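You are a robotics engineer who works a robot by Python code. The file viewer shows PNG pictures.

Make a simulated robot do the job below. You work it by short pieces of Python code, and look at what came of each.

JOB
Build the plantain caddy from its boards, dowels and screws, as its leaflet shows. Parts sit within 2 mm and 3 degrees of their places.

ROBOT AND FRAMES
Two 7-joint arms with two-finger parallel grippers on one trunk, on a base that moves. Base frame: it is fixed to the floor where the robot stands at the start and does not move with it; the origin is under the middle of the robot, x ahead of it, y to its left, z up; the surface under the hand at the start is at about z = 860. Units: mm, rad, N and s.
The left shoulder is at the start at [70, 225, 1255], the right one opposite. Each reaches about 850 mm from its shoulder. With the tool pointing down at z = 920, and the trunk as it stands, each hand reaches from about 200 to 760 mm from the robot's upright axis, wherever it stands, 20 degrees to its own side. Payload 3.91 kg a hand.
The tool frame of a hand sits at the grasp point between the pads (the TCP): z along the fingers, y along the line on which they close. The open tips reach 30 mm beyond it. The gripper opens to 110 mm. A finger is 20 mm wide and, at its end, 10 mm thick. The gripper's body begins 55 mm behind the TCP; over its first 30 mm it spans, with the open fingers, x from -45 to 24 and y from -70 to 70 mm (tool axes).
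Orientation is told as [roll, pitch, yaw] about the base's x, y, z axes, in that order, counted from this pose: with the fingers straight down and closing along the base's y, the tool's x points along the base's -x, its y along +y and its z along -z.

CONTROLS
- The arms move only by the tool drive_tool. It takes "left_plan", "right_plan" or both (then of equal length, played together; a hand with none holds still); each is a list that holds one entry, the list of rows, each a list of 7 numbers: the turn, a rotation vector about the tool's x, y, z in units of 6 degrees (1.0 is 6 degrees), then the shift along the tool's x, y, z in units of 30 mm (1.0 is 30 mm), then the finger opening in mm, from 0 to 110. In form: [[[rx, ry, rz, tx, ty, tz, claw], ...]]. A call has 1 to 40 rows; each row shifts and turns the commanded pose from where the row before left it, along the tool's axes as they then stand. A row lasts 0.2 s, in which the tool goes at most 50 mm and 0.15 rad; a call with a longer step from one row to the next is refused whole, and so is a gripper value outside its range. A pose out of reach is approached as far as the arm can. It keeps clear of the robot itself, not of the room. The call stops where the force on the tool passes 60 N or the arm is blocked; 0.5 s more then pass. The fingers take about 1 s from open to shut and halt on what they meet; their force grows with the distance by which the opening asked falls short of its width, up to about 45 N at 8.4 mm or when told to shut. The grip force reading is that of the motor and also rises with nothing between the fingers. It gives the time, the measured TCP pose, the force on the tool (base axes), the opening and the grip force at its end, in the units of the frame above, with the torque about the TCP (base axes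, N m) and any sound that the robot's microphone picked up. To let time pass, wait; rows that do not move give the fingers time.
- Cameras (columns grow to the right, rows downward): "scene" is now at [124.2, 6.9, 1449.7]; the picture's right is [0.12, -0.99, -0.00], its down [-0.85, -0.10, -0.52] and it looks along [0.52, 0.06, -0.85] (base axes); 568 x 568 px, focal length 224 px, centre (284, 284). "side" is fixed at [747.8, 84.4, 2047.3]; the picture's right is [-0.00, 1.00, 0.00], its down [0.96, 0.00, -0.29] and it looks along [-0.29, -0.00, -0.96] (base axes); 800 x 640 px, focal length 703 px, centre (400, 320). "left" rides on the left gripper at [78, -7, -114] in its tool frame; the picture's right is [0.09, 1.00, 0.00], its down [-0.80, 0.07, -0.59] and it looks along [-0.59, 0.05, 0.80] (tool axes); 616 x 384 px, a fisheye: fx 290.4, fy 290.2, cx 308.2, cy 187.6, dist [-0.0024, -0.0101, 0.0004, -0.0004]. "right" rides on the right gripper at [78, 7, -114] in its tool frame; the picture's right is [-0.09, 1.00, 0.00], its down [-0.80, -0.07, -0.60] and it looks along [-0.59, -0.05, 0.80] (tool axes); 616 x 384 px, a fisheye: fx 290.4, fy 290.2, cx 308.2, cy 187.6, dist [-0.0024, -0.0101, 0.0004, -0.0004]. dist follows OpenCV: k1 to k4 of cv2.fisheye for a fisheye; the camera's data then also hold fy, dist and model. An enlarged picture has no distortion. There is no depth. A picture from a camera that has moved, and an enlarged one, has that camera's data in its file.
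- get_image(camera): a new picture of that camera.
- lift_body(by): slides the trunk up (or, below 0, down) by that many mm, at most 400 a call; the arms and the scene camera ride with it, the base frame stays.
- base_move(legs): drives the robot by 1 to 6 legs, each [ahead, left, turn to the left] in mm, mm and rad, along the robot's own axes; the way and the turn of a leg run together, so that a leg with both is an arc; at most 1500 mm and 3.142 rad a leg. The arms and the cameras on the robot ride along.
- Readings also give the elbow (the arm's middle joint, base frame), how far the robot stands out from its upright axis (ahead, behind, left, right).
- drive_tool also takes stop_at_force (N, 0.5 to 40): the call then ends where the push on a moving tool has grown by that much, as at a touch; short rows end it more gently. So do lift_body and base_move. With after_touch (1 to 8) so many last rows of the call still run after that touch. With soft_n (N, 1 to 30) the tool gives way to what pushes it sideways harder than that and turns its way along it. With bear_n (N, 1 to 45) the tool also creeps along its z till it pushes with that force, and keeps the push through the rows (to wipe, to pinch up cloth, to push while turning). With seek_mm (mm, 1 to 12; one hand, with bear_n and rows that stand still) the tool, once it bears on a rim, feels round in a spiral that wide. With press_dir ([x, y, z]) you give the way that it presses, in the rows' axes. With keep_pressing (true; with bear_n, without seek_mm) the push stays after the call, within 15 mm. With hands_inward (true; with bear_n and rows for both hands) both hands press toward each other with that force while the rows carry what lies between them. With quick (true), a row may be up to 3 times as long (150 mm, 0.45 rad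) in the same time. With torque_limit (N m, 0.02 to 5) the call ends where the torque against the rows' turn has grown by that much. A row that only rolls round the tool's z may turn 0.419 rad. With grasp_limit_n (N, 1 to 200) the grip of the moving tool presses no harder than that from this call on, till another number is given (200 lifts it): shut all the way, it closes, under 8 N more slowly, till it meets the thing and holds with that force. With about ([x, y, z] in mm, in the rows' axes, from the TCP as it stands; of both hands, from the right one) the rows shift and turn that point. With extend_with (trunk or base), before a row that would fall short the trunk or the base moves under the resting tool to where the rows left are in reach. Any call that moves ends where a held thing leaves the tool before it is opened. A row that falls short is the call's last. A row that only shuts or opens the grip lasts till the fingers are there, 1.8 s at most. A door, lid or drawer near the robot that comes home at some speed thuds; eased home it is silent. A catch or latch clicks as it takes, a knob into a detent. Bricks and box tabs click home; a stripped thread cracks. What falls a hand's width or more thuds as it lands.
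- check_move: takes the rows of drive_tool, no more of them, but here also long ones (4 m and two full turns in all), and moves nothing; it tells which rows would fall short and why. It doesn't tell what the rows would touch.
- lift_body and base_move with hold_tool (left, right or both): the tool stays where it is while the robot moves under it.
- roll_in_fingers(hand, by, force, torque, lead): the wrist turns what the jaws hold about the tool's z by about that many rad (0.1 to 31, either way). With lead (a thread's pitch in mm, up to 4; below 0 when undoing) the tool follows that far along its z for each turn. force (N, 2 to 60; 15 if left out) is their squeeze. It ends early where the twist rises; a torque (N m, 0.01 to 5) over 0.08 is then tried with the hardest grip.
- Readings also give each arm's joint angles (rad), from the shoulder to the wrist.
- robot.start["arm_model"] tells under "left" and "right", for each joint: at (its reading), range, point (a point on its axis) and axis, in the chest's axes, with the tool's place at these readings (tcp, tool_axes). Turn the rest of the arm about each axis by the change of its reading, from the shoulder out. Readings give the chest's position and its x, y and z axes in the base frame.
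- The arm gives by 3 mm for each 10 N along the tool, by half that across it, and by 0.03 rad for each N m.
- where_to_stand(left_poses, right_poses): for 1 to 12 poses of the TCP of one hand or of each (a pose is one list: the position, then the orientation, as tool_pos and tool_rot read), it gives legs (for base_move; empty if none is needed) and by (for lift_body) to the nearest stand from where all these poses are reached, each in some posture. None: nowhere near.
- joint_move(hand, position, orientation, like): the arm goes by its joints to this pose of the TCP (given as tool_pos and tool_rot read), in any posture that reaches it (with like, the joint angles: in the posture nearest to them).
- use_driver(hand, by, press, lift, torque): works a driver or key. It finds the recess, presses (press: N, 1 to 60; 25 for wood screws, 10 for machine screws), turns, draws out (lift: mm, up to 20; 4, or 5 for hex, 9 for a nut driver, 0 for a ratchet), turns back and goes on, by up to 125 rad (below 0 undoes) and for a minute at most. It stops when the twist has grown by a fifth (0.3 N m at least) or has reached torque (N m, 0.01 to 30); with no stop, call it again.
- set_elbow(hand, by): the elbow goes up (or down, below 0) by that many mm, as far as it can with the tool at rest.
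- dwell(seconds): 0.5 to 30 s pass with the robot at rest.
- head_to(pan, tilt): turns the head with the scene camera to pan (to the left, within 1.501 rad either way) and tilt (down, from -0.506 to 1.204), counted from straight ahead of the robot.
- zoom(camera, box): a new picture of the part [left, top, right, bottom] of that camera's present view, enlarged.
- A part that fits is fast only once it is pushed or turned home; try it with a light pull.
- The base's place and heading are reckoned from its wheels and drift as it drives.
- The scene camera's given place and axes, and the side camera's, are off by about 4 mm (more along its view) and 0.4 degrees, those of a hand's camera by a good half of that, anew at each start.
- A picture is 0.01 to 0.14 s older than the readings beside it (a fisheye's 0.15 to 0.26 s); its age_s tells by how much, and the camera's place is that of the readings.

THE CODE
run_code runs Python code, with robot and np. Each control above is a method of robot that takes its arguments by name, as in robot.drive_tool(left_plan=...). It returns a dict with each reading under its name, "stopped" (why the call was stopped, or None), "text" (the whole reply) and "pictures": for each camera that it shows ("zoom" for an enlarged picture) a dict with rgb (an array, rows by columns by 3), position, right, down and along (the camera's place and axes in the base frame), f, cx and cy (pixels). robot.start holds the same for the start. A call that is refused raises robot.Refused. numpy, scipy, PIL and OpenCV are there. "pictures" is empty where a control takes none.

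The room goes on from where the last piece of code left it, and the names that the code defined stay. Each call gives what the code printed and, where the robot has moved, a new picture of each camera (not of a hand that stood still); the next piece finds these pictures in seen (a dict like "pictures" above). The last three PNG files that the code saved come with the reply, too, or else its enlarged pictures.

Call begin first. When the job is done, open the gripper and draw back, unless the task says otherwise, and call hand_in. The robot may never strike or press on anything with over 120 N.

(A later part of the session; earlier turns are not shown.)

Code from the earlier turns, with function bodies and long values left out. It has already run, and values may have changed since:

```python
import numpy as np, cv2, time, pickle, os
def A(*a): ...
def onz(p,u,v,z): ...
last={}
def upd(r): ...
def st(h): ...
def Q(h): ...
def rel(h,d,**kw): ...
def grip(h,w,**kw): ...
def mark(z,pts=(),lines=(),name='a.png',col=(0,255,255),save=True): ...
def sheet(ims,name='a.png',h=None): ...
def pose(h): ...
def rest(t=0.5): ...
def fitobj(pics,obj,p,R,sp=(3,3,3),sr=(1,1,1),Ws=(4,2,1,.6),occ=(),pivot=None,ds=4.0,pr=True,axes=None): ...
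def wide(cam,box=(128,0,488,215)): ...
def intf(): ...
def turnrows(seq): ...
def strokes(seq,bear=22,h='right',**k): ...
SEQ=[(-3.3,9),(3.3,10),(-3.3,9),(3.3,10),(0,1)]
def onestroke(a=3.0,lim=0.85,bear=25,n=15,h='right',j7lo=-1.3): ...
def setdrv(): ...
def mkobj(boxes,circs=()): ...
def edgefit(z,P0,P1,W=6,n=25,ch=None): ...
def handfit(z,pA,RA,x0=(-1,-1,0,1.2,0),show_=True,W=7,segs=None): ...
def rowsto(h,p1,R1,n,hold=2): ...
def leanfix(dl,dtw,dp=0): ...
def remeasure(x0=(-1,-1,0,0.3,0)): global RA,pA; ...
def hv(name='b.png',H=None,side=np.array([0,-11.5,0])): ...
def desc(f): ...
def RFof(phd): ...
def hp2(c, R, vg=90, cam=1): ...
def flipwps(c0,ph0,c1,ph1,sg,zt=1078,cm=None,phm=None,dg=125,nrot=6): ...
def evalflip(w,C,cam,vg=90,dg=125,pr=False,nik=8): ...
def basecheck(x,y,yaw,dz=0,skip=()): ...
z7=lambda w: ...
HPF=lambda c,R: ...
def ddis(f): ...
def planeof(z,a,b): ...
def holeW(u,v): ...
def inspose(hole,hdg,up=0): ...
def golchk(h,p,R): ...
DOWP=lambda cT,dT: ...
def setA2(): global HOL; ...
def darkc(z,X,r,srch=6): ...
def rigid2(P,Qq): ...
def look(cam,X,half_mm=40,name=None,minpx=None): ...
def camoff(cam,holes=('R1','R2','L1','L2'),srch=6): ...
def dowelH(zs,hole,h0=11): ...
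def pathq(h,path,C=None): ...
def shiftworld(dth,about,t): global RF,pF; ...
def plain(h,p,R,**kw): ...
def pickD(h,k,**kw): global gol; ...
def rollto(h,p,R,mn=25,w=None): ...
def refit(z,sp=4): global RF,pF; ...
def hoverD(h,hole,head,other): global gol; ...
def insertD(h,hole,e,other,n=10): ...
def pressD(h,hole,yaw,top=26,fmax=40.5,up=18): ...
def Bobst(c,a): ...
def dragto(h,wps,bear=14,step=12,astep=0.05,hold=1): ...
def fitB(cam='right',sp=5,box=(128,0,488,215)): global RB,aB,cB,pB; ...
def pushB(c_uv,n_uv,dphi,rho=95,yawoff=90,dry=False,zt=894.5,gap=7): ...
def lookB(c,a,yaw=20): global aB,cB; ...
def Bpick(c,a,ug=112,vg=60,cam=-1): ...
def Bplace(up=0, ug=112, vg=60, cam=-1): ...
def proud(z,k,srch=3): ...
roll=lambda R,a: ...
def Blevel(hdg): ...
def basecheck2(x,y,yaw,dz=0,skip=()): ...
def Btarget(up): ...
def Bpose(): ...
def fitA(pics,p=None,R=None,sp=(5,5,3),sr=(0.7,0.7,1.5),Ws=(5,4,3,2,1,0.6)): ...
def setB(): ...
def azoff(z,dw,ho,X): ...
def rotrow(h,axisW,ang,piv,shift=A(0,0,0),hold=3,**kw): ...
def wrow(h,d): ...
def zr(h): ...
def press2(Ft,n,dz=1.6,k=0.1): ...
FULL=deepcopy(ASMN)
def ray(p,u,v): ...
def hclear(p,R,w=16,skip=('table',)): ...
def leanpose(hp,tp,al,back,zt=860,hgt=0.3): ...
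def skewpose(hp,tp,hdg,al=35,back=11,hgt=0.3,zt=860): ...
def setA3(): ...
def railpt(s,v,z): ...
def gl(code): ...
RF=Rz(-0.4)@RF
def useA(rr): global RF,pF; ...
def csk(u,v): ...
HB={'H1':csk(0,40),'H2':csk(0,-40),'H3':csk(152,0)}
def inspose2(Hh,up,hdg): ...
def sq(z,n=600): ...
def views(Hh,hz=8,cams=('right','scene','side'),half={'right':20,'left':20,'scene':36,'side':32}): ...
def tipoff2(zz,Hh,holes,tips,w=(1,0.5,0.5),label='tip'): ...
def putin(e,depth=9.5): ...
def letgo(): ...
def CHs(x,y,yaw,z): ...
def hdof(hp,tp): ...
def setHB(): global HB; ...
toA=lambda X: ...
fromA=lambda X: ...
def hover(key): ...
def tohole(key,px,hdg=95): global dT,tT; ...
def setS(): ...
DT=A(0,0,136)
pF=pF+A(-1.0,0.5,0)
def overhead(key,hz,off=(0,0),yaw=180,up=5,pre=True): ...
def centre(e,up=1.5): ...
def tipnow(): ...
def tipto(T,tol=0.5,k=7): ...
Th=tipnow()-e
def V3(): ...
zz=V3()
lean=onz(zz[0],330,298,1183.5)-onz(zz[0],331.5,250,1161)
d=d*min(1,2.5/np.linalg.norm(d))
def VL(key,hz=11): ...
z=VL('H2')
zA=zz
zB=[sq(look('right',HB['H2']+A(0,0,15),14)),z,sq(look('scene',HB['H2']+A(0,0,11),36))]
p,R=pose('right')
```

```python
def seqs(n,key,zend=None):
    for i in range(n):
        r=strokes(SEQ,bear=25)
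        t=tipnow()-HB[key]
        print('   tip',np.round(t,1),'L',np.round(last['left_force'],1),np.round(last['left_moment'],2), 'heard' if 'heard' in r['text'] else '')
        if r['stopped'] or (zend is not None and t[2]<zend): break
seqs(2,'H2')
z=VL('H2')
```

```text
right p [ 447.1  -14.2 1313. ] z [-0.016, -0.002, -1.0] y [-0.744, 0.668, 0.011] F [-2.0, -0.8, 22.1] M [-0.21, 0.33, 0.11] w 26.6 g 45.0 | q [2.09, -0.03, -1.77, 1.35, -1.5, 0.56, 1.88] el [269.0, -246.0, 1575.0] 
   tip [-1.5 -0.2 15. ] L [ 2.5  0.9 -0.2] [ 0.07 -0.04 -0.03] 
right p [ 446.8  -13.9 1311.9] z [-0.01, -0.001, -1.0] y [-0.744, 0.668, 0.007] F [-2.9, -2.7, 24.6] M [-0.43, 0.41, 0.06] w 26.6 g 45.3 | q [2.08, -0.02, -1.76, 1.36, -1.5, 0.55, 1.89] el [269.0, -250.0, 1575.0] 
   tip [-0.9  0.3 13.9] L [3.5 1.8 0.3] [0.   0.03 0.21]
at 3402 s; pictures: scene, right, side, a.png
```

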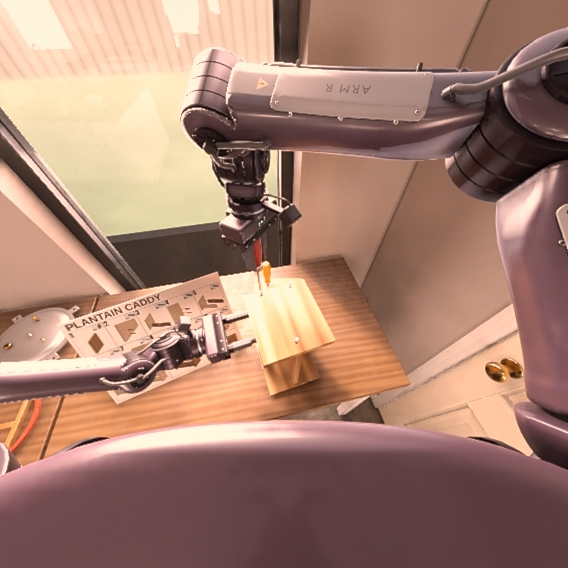

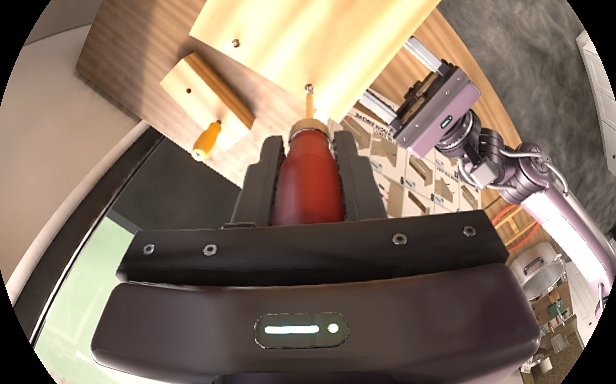

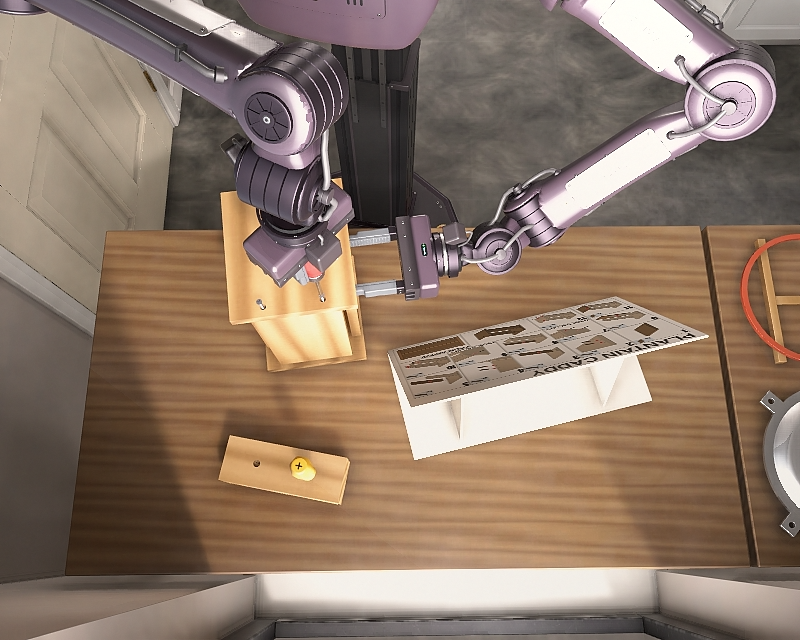

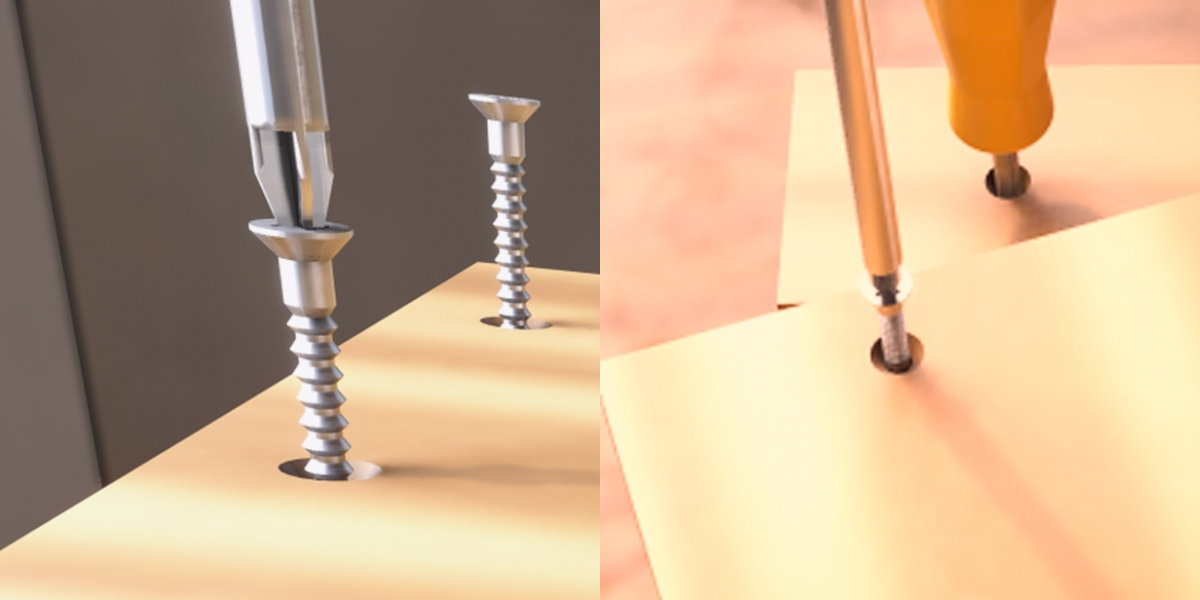

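```python
seqs(7,'H2',zend=2.9)
z=VL('H2',6)
```

```text
right p [ 447.8  -13.8 1310. ] z [-0.014, -0.008, -1.0] y [-0.749, 0.662, 0.005] F [-3.3, -2.7, 24.2] M [-0.41, 0.44, 0.23] w 26.6 g 45.1 | q [2.08, -0.04, -1.77, 1.34, -1.5, 0.55, 1.87] el [268.0, -244.0, 1575.0] 
   tip [-0.5 -0.6 12. ] L [ 3.7 -0.1  0.5] [ 0.06 -0.01  0.23] 
right p [ 447.9  -13.6 1308.5] z [-0.017, -0.001, -1.0] y [-0.748, 0.664, 0.012] F [-2.9, -3.8, 25.0] M [-0.54, 0.47, 0.1] w 26.6 g 45.5 | q [2.07, -0.03, -1.76, 1.35, -1.5, 0.54, 1.88] el [273.0, -247.0, 1573.0] 
   tip [-0.8  0.5 10.5] L [ 3.7  2.3 -0.8] [-0.01  0.03  0.2 ] 
right p [ 447.2  -13.4 1306.2] z [-0.015, -0.009, -1.0] y [-0.749, 0.663, 0.005] F [-3.5, -3.2, 22.2] M [-0.51, 0.45, 0.29] w 26.6 g 45.1 | q [2.07, -0.04, -1.77, 1.34, -1.5, 0.54, 1.88] el [270.0, -246.0, 1572.0] 
   tip [-1.2 -0.4  8.2] L [3.1 0.4 0.7] [0.07 0.01 0.14] 
right p [ 446.7  -13.5 1304.6] z [-0.013, -0.006, -1.0] y [-0.752, 0.659, 0.006] F [-3.5, -4.5, 22.8] M [-0.63, 0.52, 0.35] w 26.6 g 45.1 | q [2.06, -0.03, -1.76, 1.35, -1.5, 0.53, 1.87] el [270.0, -248.0, 1570.0] 
   tip [-1.5 -0.   6.6] L [2.2 1.  0.7] [0.04 0.03 0.18] 
right p [ 447.5  -13.9 1303.8] z [-0.013, -0.007, -1.0] y [-0.748, 0.664, 0.005] F [-3.7, -3.6, 24.6] M [-0.52, 0.54, 0.37] w 26.6 g 44.6 | q [2.06, -0.03, -1.76, 1.35, -1.5, 0.53, 1.88] el [274.0, -246.0, 1567.0] 
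   tip [-0.7 -0.6  5.8] L [3.4 1.1 0.6] [0.07 0.03 0.12] 
right p [ 446.2  -14.4 1302.8] z [-0.014, -0.005, -1.0] y [-0.75, 0.662, 0.007] F [-3.8, -3.4, 24.0] M [-0.39, 0.45, 0.37] w 26.6 g 45.3 | q [2.05, -0.02, -1.75, 1.35, -1.5, 0.52, 1.88] el [276.0, -248.0, 1566.0] 
   tip [-2.1 -0.8  4.8] L [ 3.8  0.5 -0.1] [ 0.04 -0.01 -0.2 ] 
right p [ 447.1  -14.  1299.4] z [-0.015, -0.004, -1.0] y [-0.75, 0.662, 0.009] F [-2.4, -2.2, 21.7] M [-0.45, 0.3, 0.41] w 26.6 g 45.4 | q [2.05, -0.02, -1.75, 1.36, -1.5, 0.52, 1.88] el [275.0, -247.0, 1564.0] 
   tip [-1.4 -0.3  1.4] L [ 3.7  0.2 -0.5] [-0.2  -0.02  0.07]
at 3460 s; pictures: scene, right, side, a.png
```

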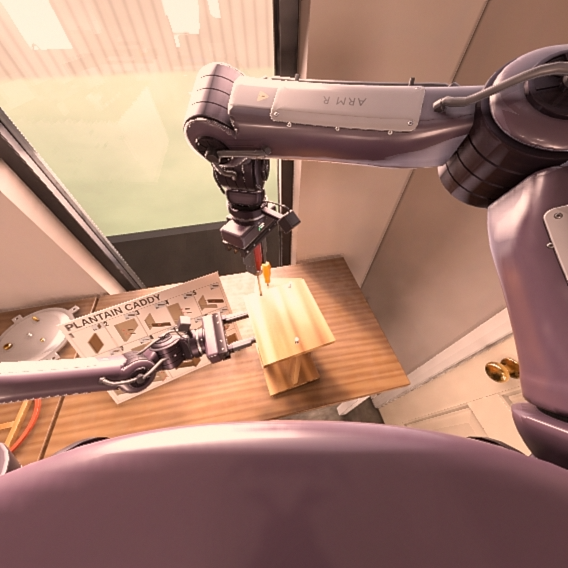

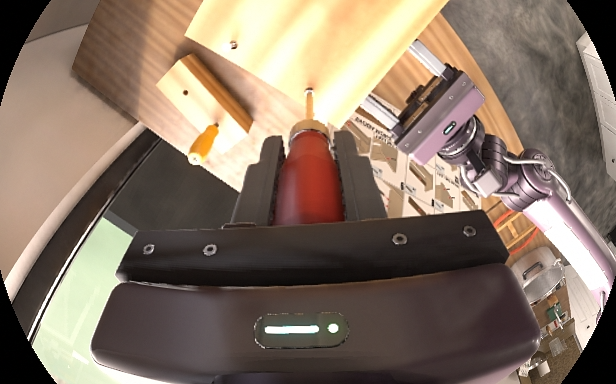

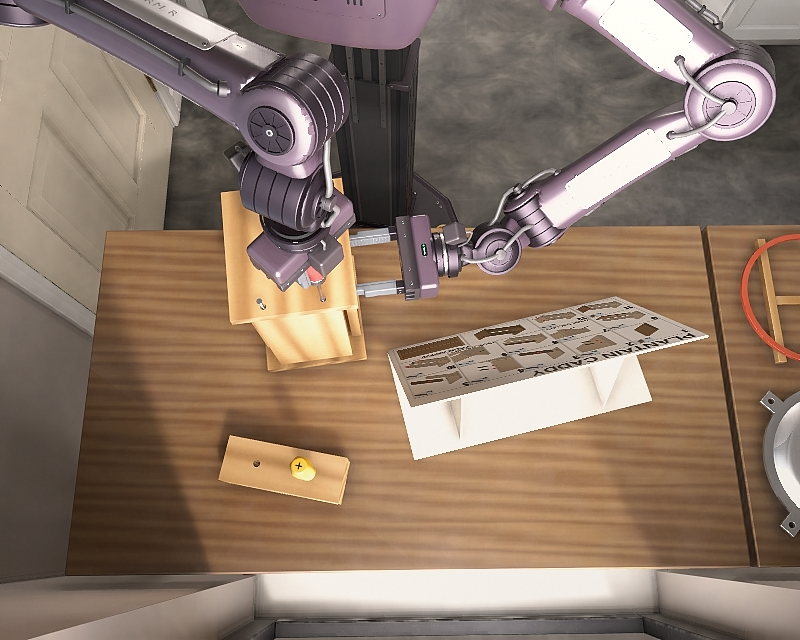

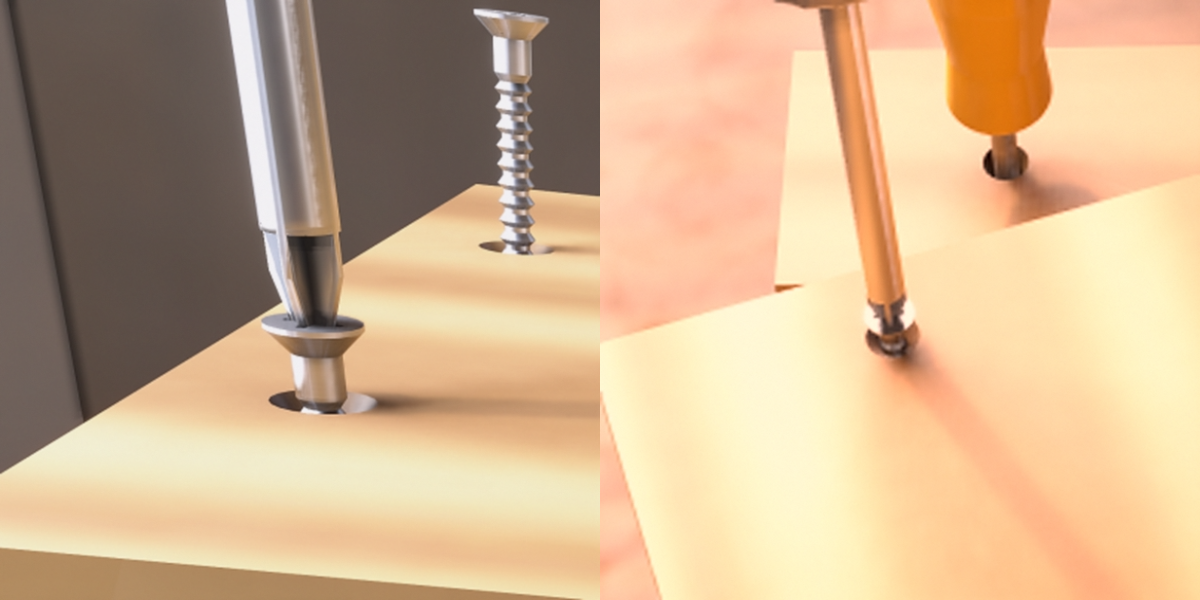

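```python
seqs(1,'H2')
def finish(key,n=8):
    for i in range(n):
        r=onestroke(3.0)
        print('   tip',np.round(tipnow()-HB[key],1),'L',np.round(last['left_moment'],2), r['stopped'])
        if r['stopped']: return True
    return False
ok=finish('H2',6)
z=VL('H2',4)
```

```text
right p [ 446.4  -13.7 1298.7] z [-0.017, -0.003, -1.0] y [-0.754, 0.657, 0.011] F [-2.7, -3.7, 25.3] M [-0.49, 0.44, 0.48] w 26.6 g 44.4 | q [2.04, -0.02, -1.75, 1.35, -1.5, 0.52, 1.87] el [275.0, -248.0, 1564.0] 
   tip [-2.3  0.2  0.7] L [ 2.   1.9 -0.7] [ 0.1   0.   -0.02] 
right p [ 446.3  -13.7 1297.4] z [-0.012, -0.007, -1.0] y [-0.852, 0.523, 0.007] F [-2.6, -3.6, 24.1] M [-0.54, 0.46, 0.42] w 26.6 g 45.2 | q [2.04, -0.03, -1.75, 1.35, -1.5, 0.51, 1.71] el [275.0, -249.0, 1566.0] 
   tip [-1.8 -0.3 -0.6] L [ 0.41  0.06 -0.01] None
right p [ 447.1  -14.4 1296.7] z [-0.015, -0.004, -1.0] y [-0.859, 0.512, 0.011] F [-3.0, -3.1, 23.8] M [-0.37, 0.5, 0.49] w 26.9 g 45.2 | q [2.04, -0.02, -1.75, 1.35, -1.5, 0.51, 1.7] el [277.0, -248.0, 1564.0] 
   tip [-1.4 -0.7 -1.3] L [ 0.13 -0.02  0.14] None
right p [ 446.3  -13.5 1296.6] z [-0.014, -0.004, -1.0] y [-0.858, 0.513, 0.01] F [-2.0, -2.0, 22.9] M [-0.33, 0.35, 0.53] w 26.7 g 45.2 | q [2.04, -0.02, -1.75, 1.36, -1.5, 0.5, 1.7] el [278.0, -252.0, 1561.0] 
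   tip [-2.   0.2 -1.4] L [-0.3  -0.1   0.21] None
right p [ 447.2  -13.8 1295. ] z [-0.011, 0.001, -1.0] y [-0.86, 0.51, 0.01] F [-2.8, -2.7, 22.8] M [-0.27, 0.35, 0.56] w 26.7 g 44.5 | q [2.03, -0.01, -1.74, 1.36, -1.5, 0.5, 1.7] el [276.0, -252.0, 1562.0] 
   tip [-0.7  0.6 -3. ] L [0.01 0.04 0.27] None
right p [ 445.5  -15.6 1295.1] z [-0.011, -0.005, -1.0] y [-0.854, 0.521, 0.007] F [-3.1, -1.7, 22.9] M [-0.26, 0.51, 0.28] w 26.8 g 45.0 | q [2.03, -0.01, -1.74, 1.37, -1.5, 0.49, 1.71] el [276.0, -252.0, 1561.0] 
   tip [-2.4 -2.  -2.9] L [ 0.39  0.07 -0.51] None
  >> stops so far: 1, the hardest at 72 N / stopped in row 9 (right hand): the force on the tool passed its limit at 72 N (the readings are from after the stop); the commanded pose is now the measured one
right p [ 448.5  -15.1 1294.1] z [-0.016, -0.011, -1.0] y [-0.692, -0.722, 0.019] F [-0.5, 0.3, 0.0] M [-0.04, 0.02, 0.01] w 26.9 g 44.5 | q [2.1, -0.03, -1.83, 1.39, -1.42, 0.58, 0.39] el [267.0, -245.0, 1581.0] | STOP stopped in row 9 (right hand): the force on the tool passed its limit at 72 N (the readings are from after the stop); the commanded pose is now the measured one
   tip [-0.1 -2.3 -3.9] L [ 0.34 -0.03  0.23] stopped in row 9 (right hand): the force on the tool passed its limit at 72 N (the readings are from after the stop); the commanded pose is now the measured one
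at 3510 s; hardest force stop 72 N; pictures: scene, right, left, side, a.png
```

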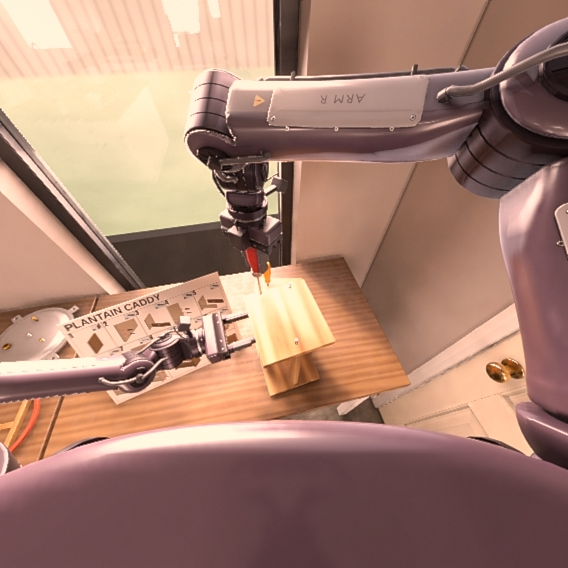

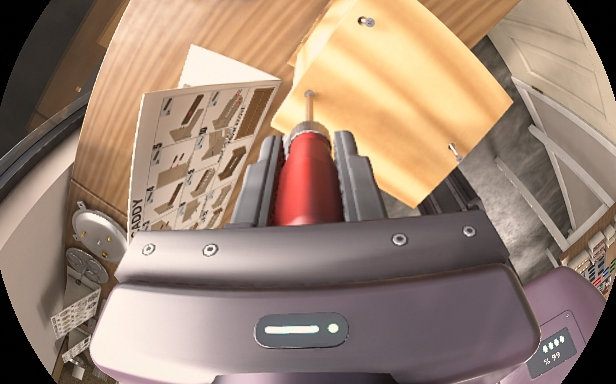

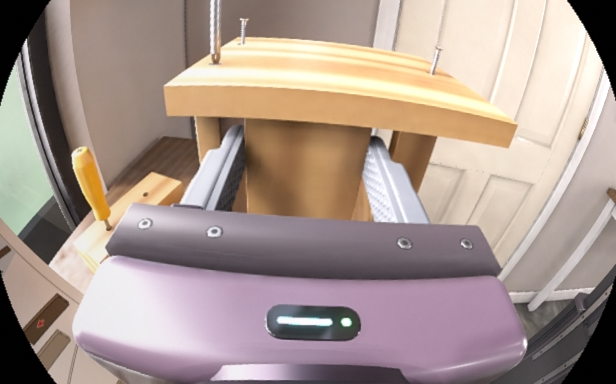

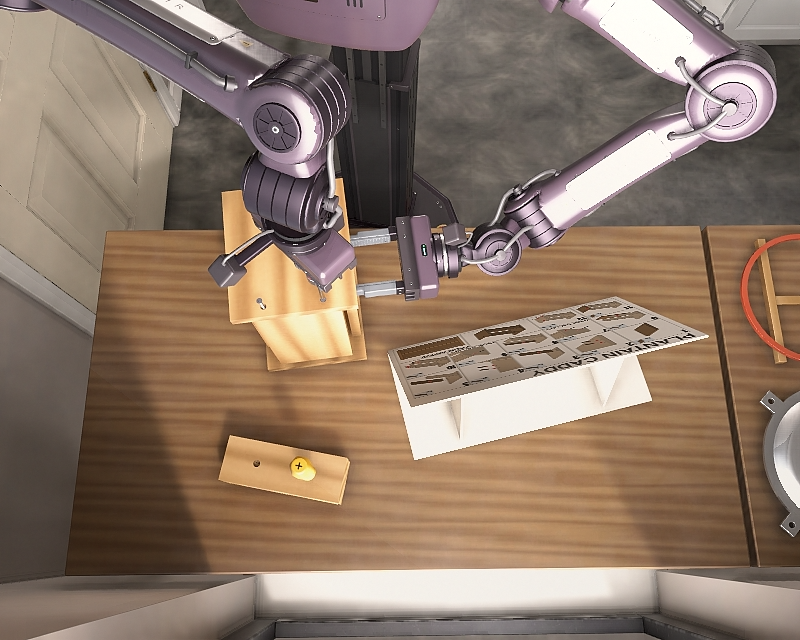

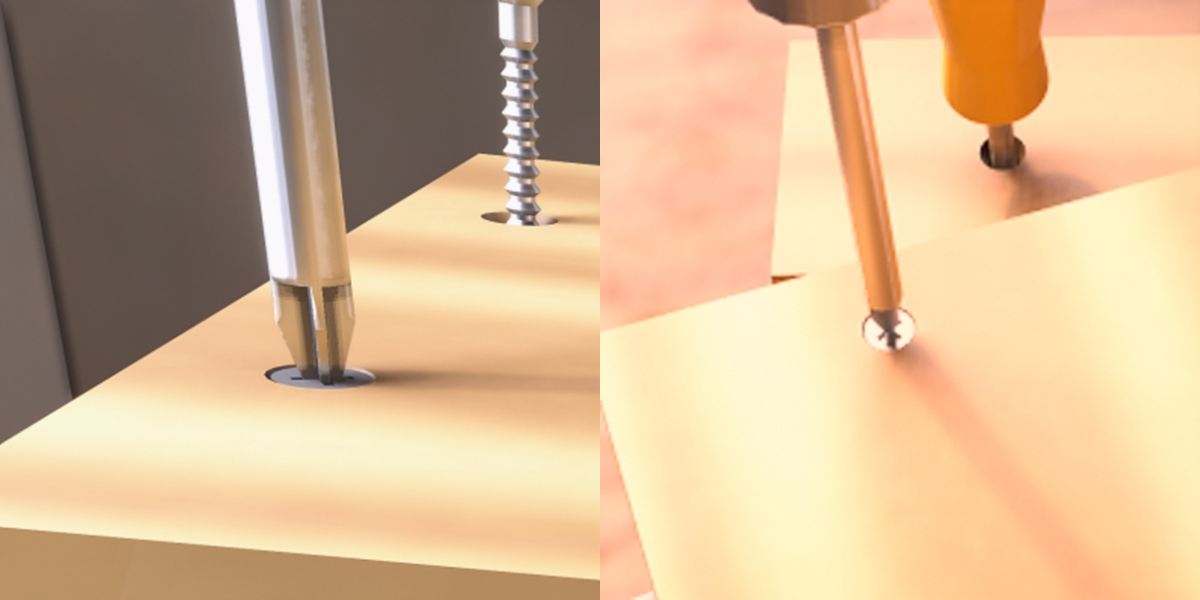

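```python
def snug2(target=0.9,da=0.05,nmax=16,bear=25,fmax=42):
    r=robot.drive_tool(right_plan=[turnrows([(0,6)])],bear_n=bear); upd(r)
    out=[]
    for k in range(nmax):
        r=robot.drive_tool(right_plan=[turnrows([(da,1),(0,2)])],bear_n=bear); upd(r)
        M=r['right_moment'][2]; F=r['right_force'][2]
        print(round(Q('right')[6],3),'M',round(M,2),'F',round(F,1),'z',round(tipnow()[2],1),'LM',round(r['left_moment'][2],2),r['stopped'] or '', r['text'].split('heard')[1][:60] if 'heard' in r['text'] else '')
        out.append(M)
        if M>=target or F>fmax or r['stopped']: break
    return out
o=snug2(0.85,nmax=14)
z=VL('H2',4)
```

```text
0.429 M 0.73 F 22.8 z 1157.3 LM -1.05  
0.476 M -0.01 F 8.3 z 1157.5 LM -0.34  
0.524 M 0.47 F 9.6 z 1158.5 LM -0.13  
0.569 M 0.55 F 18.7 z 1158.6 LM 0.01  
0.586 M 0.02 F -0.6 z 1158.5 LM -0.46 stopped in row 2 (right hand): the force on the tool passed its limit at 78 N (the readings are from after the stop); the commanded pose is now the measured one
at 3516 s; hardest force stop 78 N; pictures: scene, right, left, side, a.png
```

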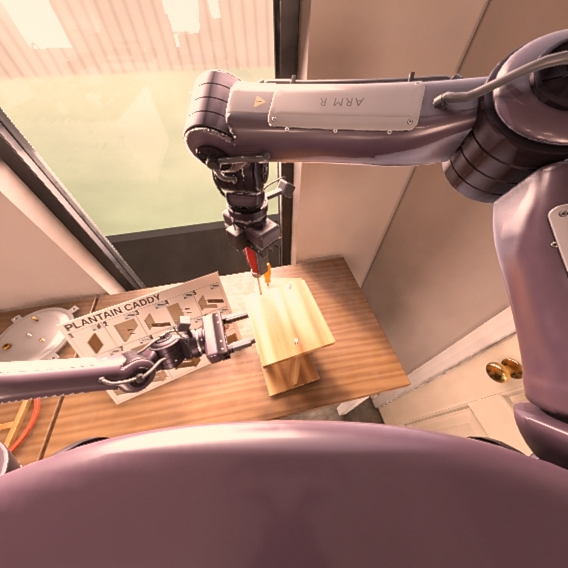

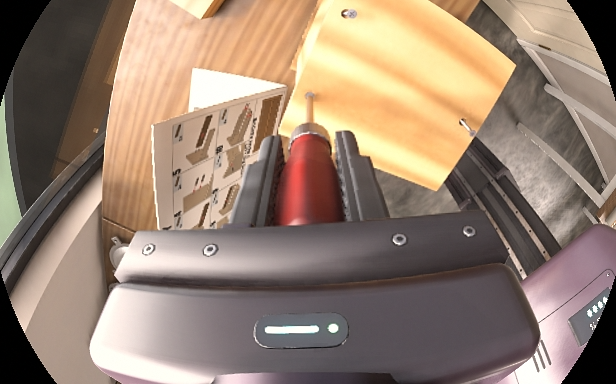

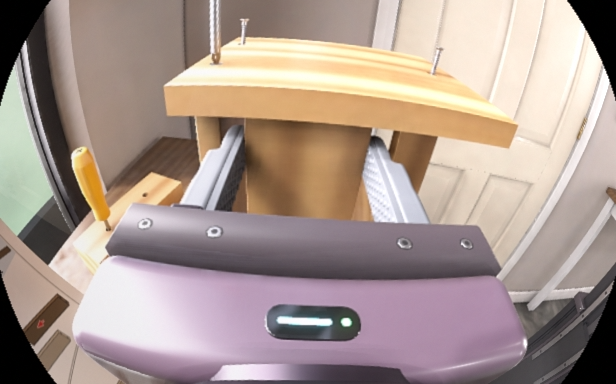

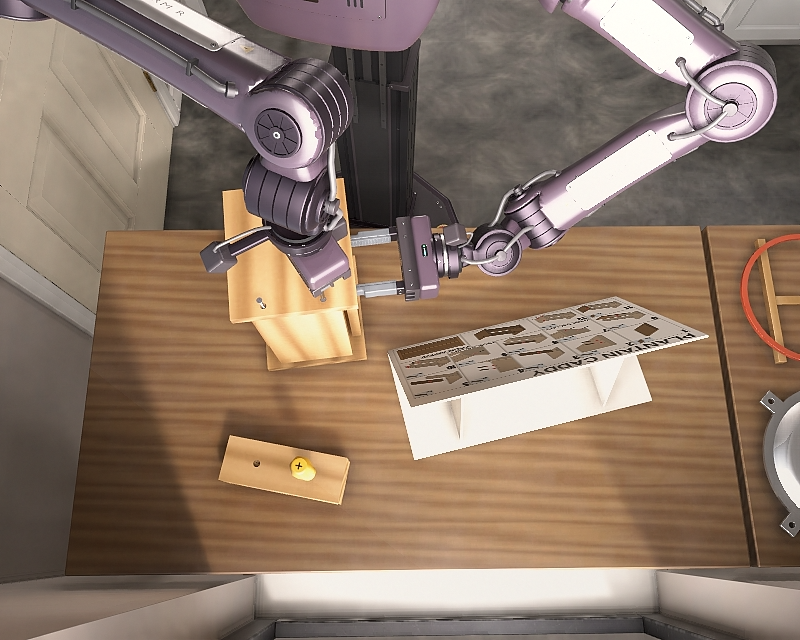

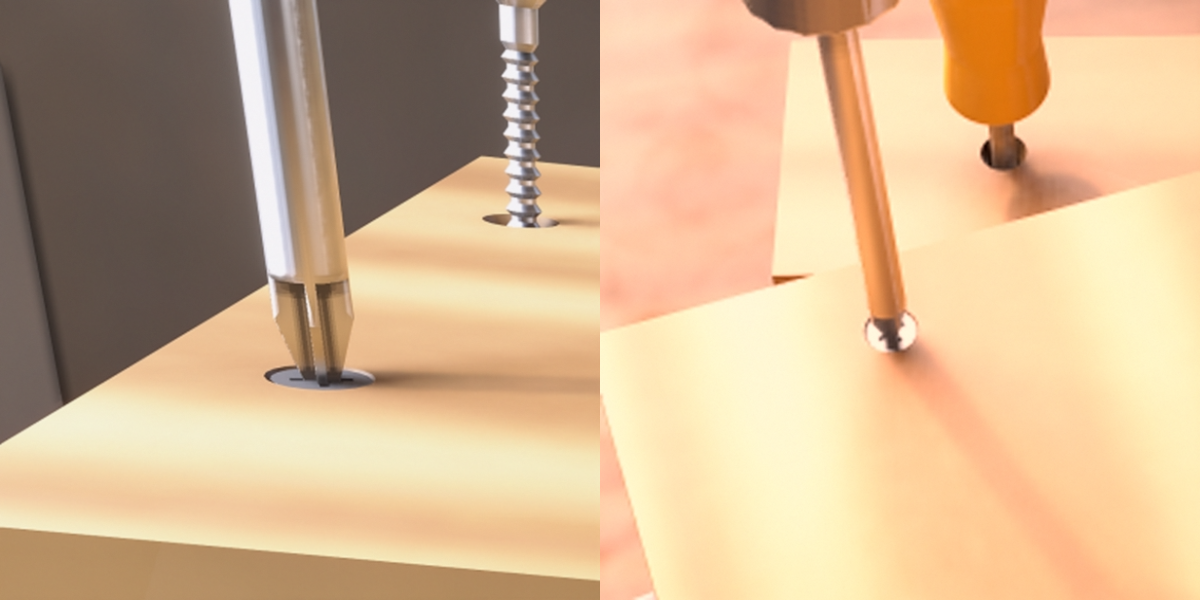

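```python
for i in range(5):
    rest(0.5); print(np.round(last['left_force'],1),np.round(last['left_moment'],2),'|',np.round(last['right_force'],1),np.round(last['right_moment'],2),last['right_gripper_width'])
r=rel('right',A(0,0,14),n=5,hold=2,check=False)
rest(0.7)
for i in range(4):
    rest(0.5); print(np.round(last['left_force'],1),np.round(last['left_moment'],2))
z1=sq(look('right',HB['H2']+A(0,0,3),14)); z2=sq(look('left',HB['H2']+A(0,0,6),13)); z3=sq(look('side',HB['H2'],30))
sheet([z1['rgb'],z2['rgb'],z3['rgb']],'a.png')
```

```text
[0.6 1.8 3.4] [0.36 0.   0.01] | [-1.2 -3.1 16.3] [-0.45  0.32  0.98] 27.8
[-0.3 -0.5  2.4] [0.34 0.04 0.21] | [-1.1 -0.2  6. ] [-0.15  0.14 -0.01] 27.8
[1.3 3.7 2.1] [-0.47  0.03 -0.29] | [-1.8 -3.5 33.2] [-0.41  0.36  1.16] 27.3
[-0.2  0.9  1.8] [-0.24 -0.05  0.21] | [-0.9  0.4  3.1] [ 0.1   0.01 -0.03] 27.9
[ 0.4 -0.1  2.9] [ 0.35 -0.07  0.02] | [-1.   0.6  8.4] [-0.01  0.1   0.04] 27.4
  >> stops so far: 2, the hardest at 78 N
right p [ 448.2  -13.8 1306.4] z [-0.009, -0.011, -1.0] y [-0.827, -0.562, 0.013] F [0.1, -0.5, -1.1] M [0.01, 0.04, 0.02] w 27.2 g 45.2 | q [2.19, -0.05, -1.91, 1.4, -1.33, 0.68, 0.64] el [255.0, -238.0, 1601.0] 
[-2.1  1.1  2.4] [-0.21 -0.08 -0.04]
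[-1.4  1.8  2. ] [-0.51 -0.01 -0.19]
[-2.3  0.5  1. ] [-0.41 -0.05 -0.02]
[-2.  -0.7  2.5] [ 0.33 -0.06 -0.31]
at 3524 s; pictures: scene, right, left, side, a.png
```

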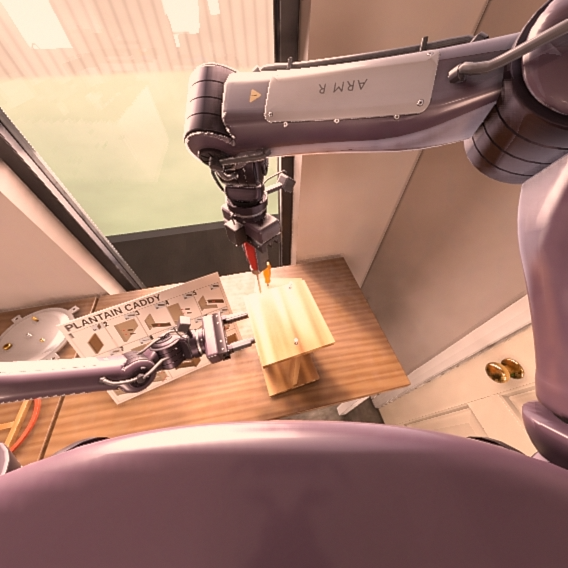

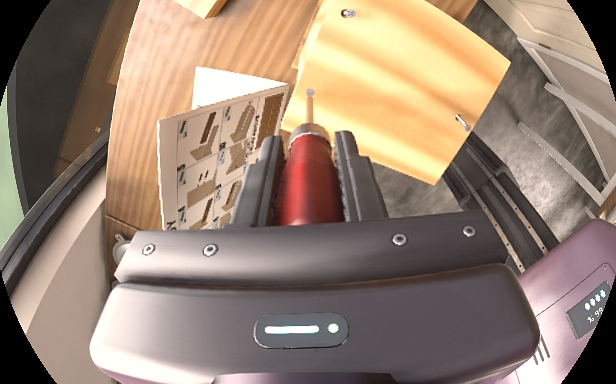

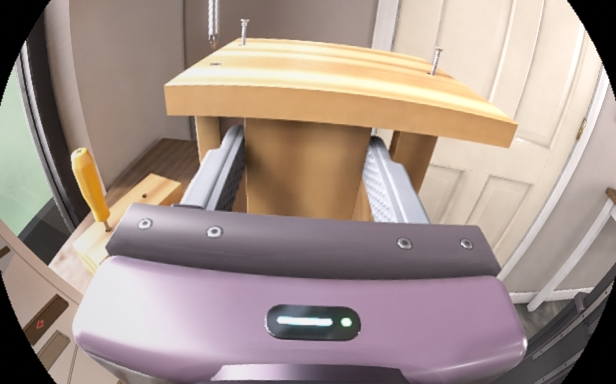

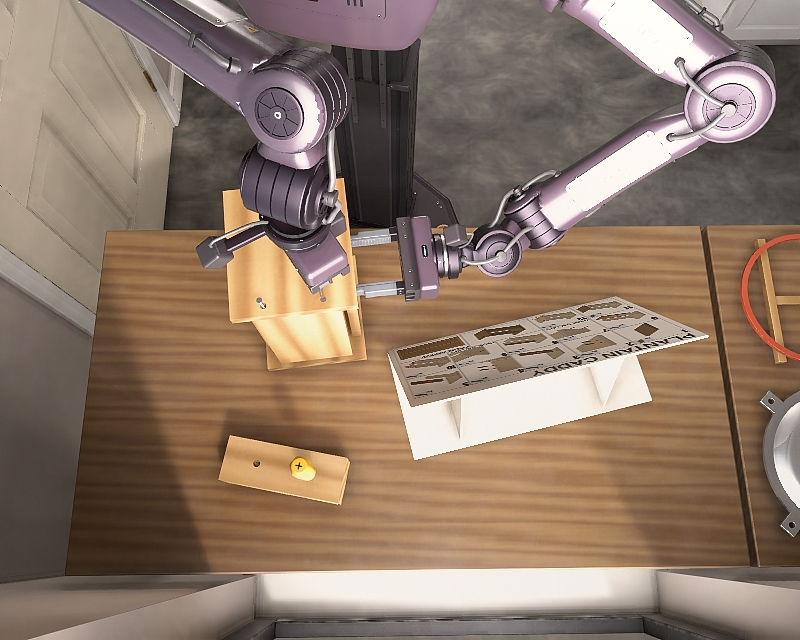

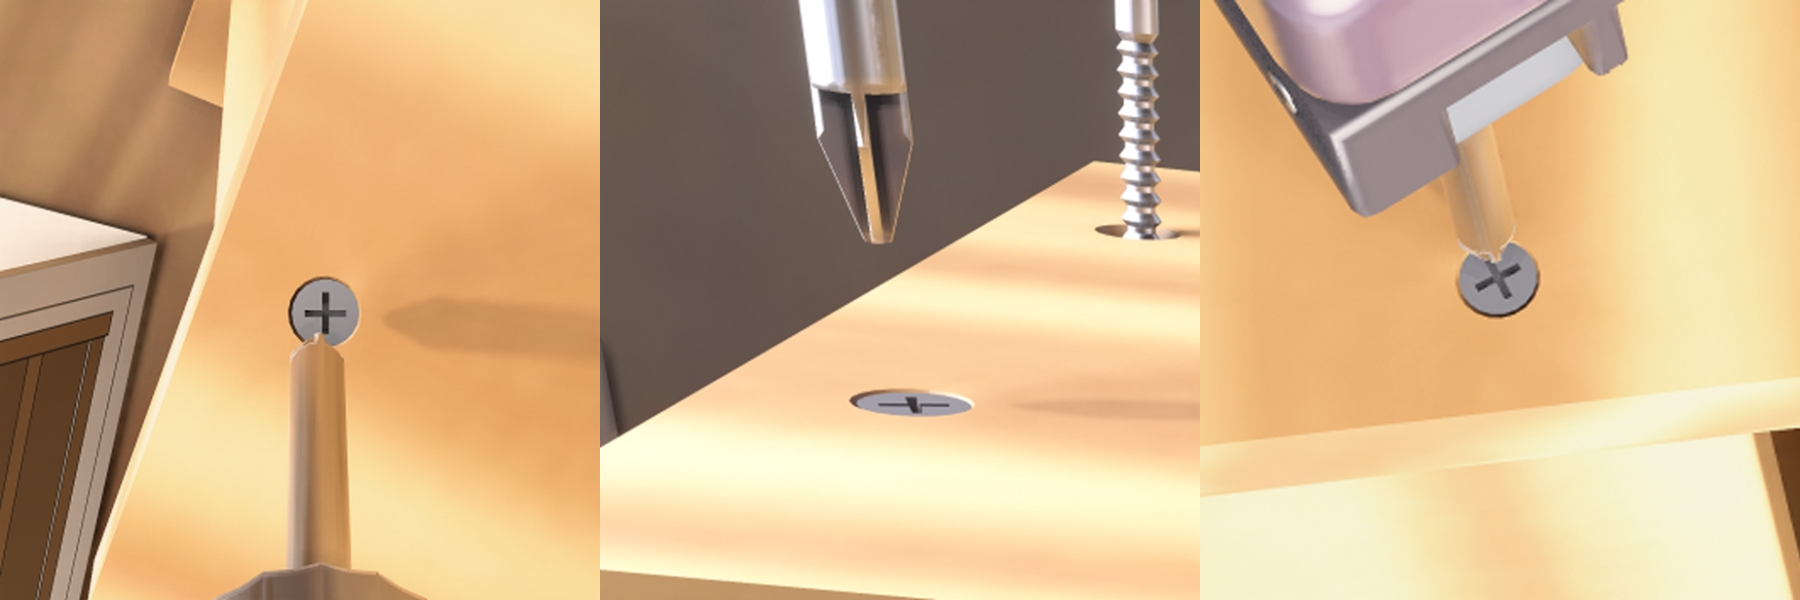

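```python
grip('left',69); rest(0.6)
for i in range(4):
    rest(0.5); print(np.round(last['left_force'],1),np.round(last['left_moment'],2),last['left_gripper_width'])
zL=wide('left',box=(130,0,520,200)); zR=wide('right',box=(200,0,540,230))
rr=fitobj([zL,zR],FULL,pF,RF,sp=(3,3,0.5),sr=(0.2,0.2,1),Ws=(3,2,1,0.6),ds=3.0,pivot=A(58,0,286))
useA(rr); setS()
z1=sq(look('right',HB['H2']+A(0,0,3),14)); z2=sq(look('left',HB['H2']+A(0,0,6),13)); z3=sq(look('side',HB['H2'],30))
sheet([z1['rgb'],z2['rgb'],z3['rgb']],'a.png')
```

```text
>> stops so far: 2, the hardest at 78 N
[ 0.3 -0.2 -0.1] [-0.03  0.01  0.01] 68.9
[-0.2 -0.2  0.3] [ 0.   -0.03  0.  ] 68.9
[ 0.   0.2 -0.2] [-0.03  0.01  0.02] 68.9
[ 0.5 -0.1  0.2] [ 0.01 -0.02 -0.01] 68.9
fit n [369, 594] in 0.40 d [-2.51  2.91 -1.17] rot [-0.12  0.03 -0.65] sd [0.12 0.21 0.05] [0.01 0.01 0.02]
pF [449.38 -53.64 876.  ] -172.39987957848177 dz -1.2
at 3527 s; pictures: scene, left, side, a.png
```

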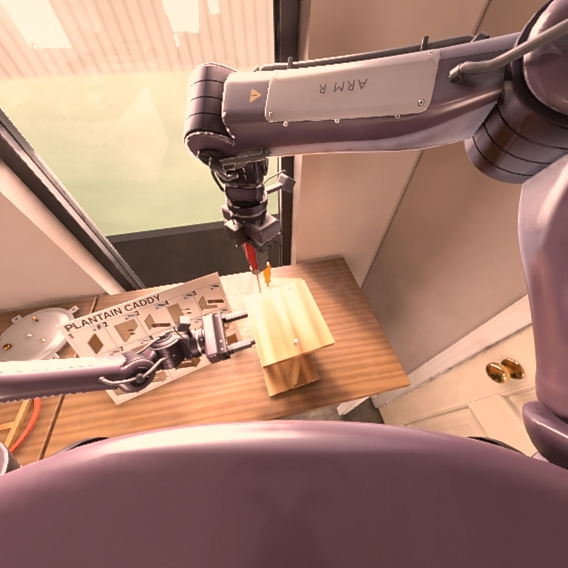

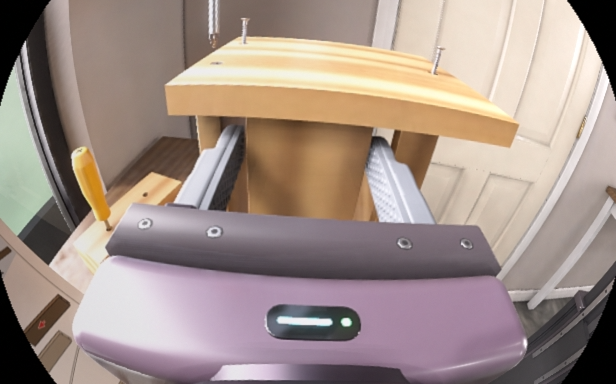

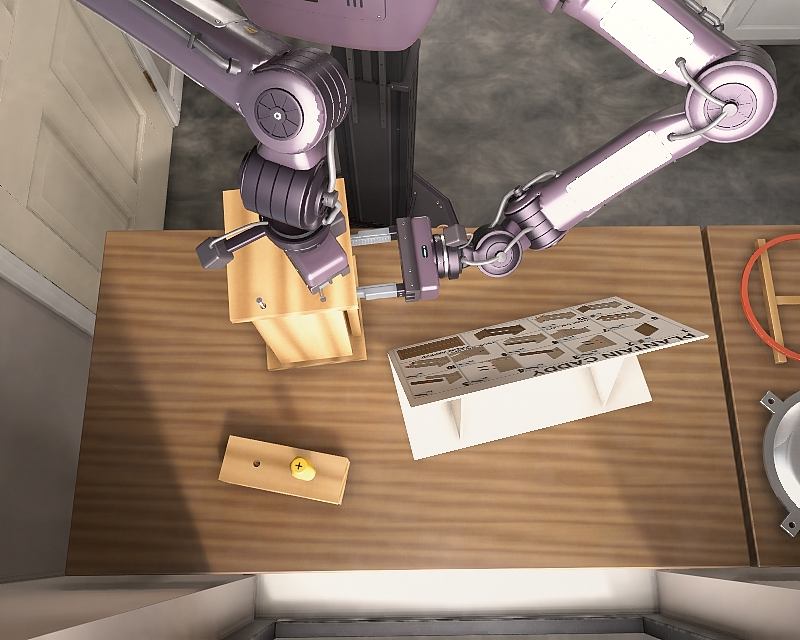

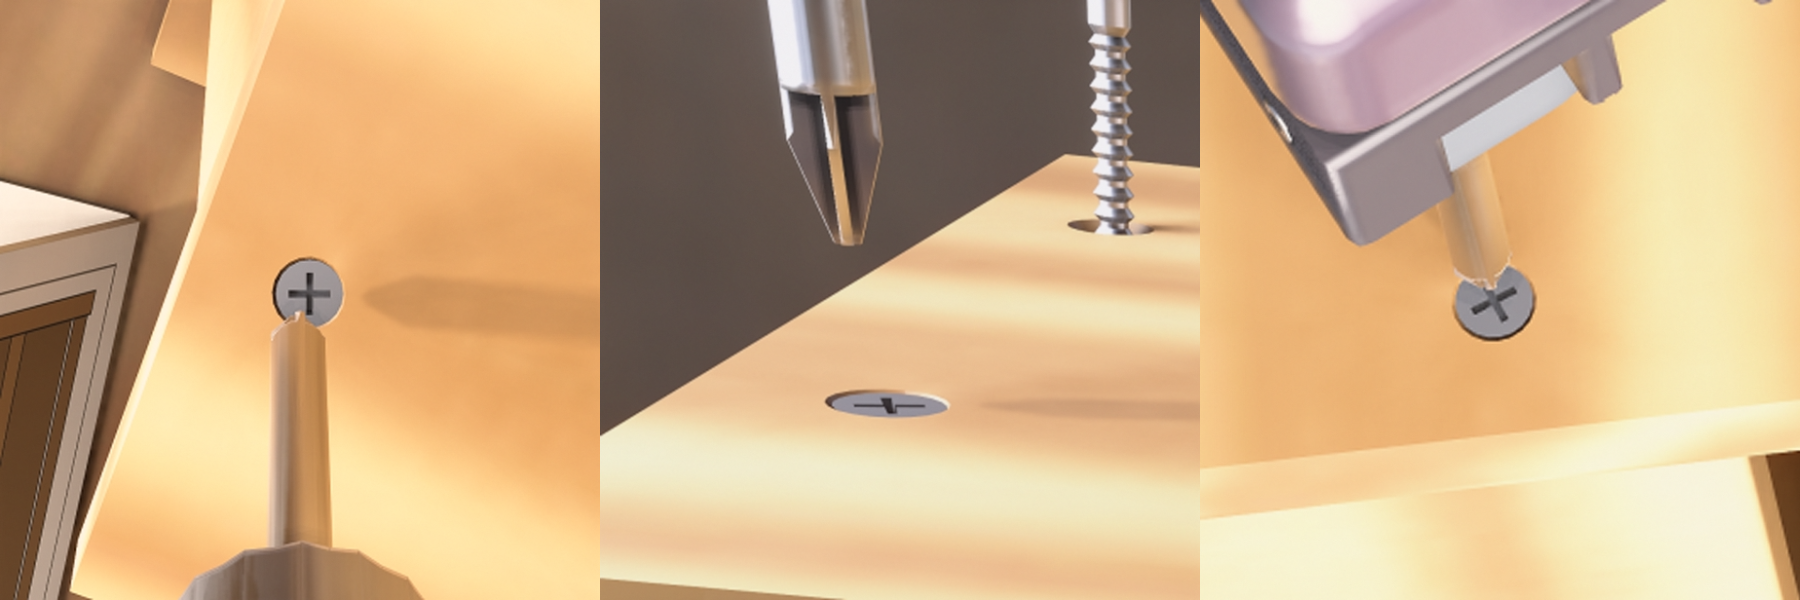

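```python
Xh=HB['H2'].copy()
e=tipoff2([z1,z2,z3],Xh,[(308,293),(288,405),(294,303)],[(298,311),(249,244),(291,286)],w=(1,1,0.3))
Th=tipnow()-e
tipto(Th+A(0,0,2.0))
r=rel('right',A(0,0,-6.0),n=6,hold=1,check=False,stop_at_force=4)
rest(0.6); st('right'); print(tipnow()-Th)
zz=V3()
```

```text
tip [ 1.61 -0.07  9.89] res [0.24, 0.12, 0.86]
[ 1.61 -0.07  7.89]   >> stops so far: 2, the hardest at 78 N
[1.85 0.91 2.18]   >> stops so far: 2, the hardest at 78 N
[ 0.15  0.01 -1.62]   >> stops so far: 2, the hardest at 78 N
[ 0.75 -1.09  0.58]   >> stops so far: 2, the hardest at 78 N
[-0.75  1.11  1.18]   >> stops so far: 2, the hardest at 78 N
[-0.25  0.31 -1.22]   >> stops so far: 2, the hardest at 78 N
[ 0.35 -1.09  0.78]   >> stops so far: 2, the hardest at 78 N

  >> stops so far: 2, the hardest at 78 N / stopped in row 6 (right hand): the force on the tool changed by as much as was asked; the commanded pose now lies on the row's line, as far along as the tool got
right p [ 445.9  -13.6 1296. ] z [-0.007, -0.014, -1.0] y [-0.827, -0.561, 0.014] F [1.1, -0.3, -0.8] M [-0.03, -0.14, 0.03] w 26.5 g 45.0 | q [2.24, -0.06, -2.0, 1.46, -1.2, 0.72, 0.71] el [248.0, -234.0, 1610.0] | STOP stopped in row 6 (right hand): the force on the tool changed by as much as was asked; the commanded pose now lies on the row's line, as far along as the tool got
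right p [ 445.5  -13.5 1296.3] z [-0.01, -0.014, -1.0] y [-0.827, -0.561, 0.016] F [1.3, -0.3, -0.8] M [-0.07, -0.17, -0.01] w 26.5 g 45.0 | q [2.24, -0.06, -2.0, 1.46, -1.2, 0.72, 0.71] el [248.0, -234.0, 1610.0] 
[-2.04  0.76 -0.41]
at 3537 s; pictures: scene, right, side, a.png
```

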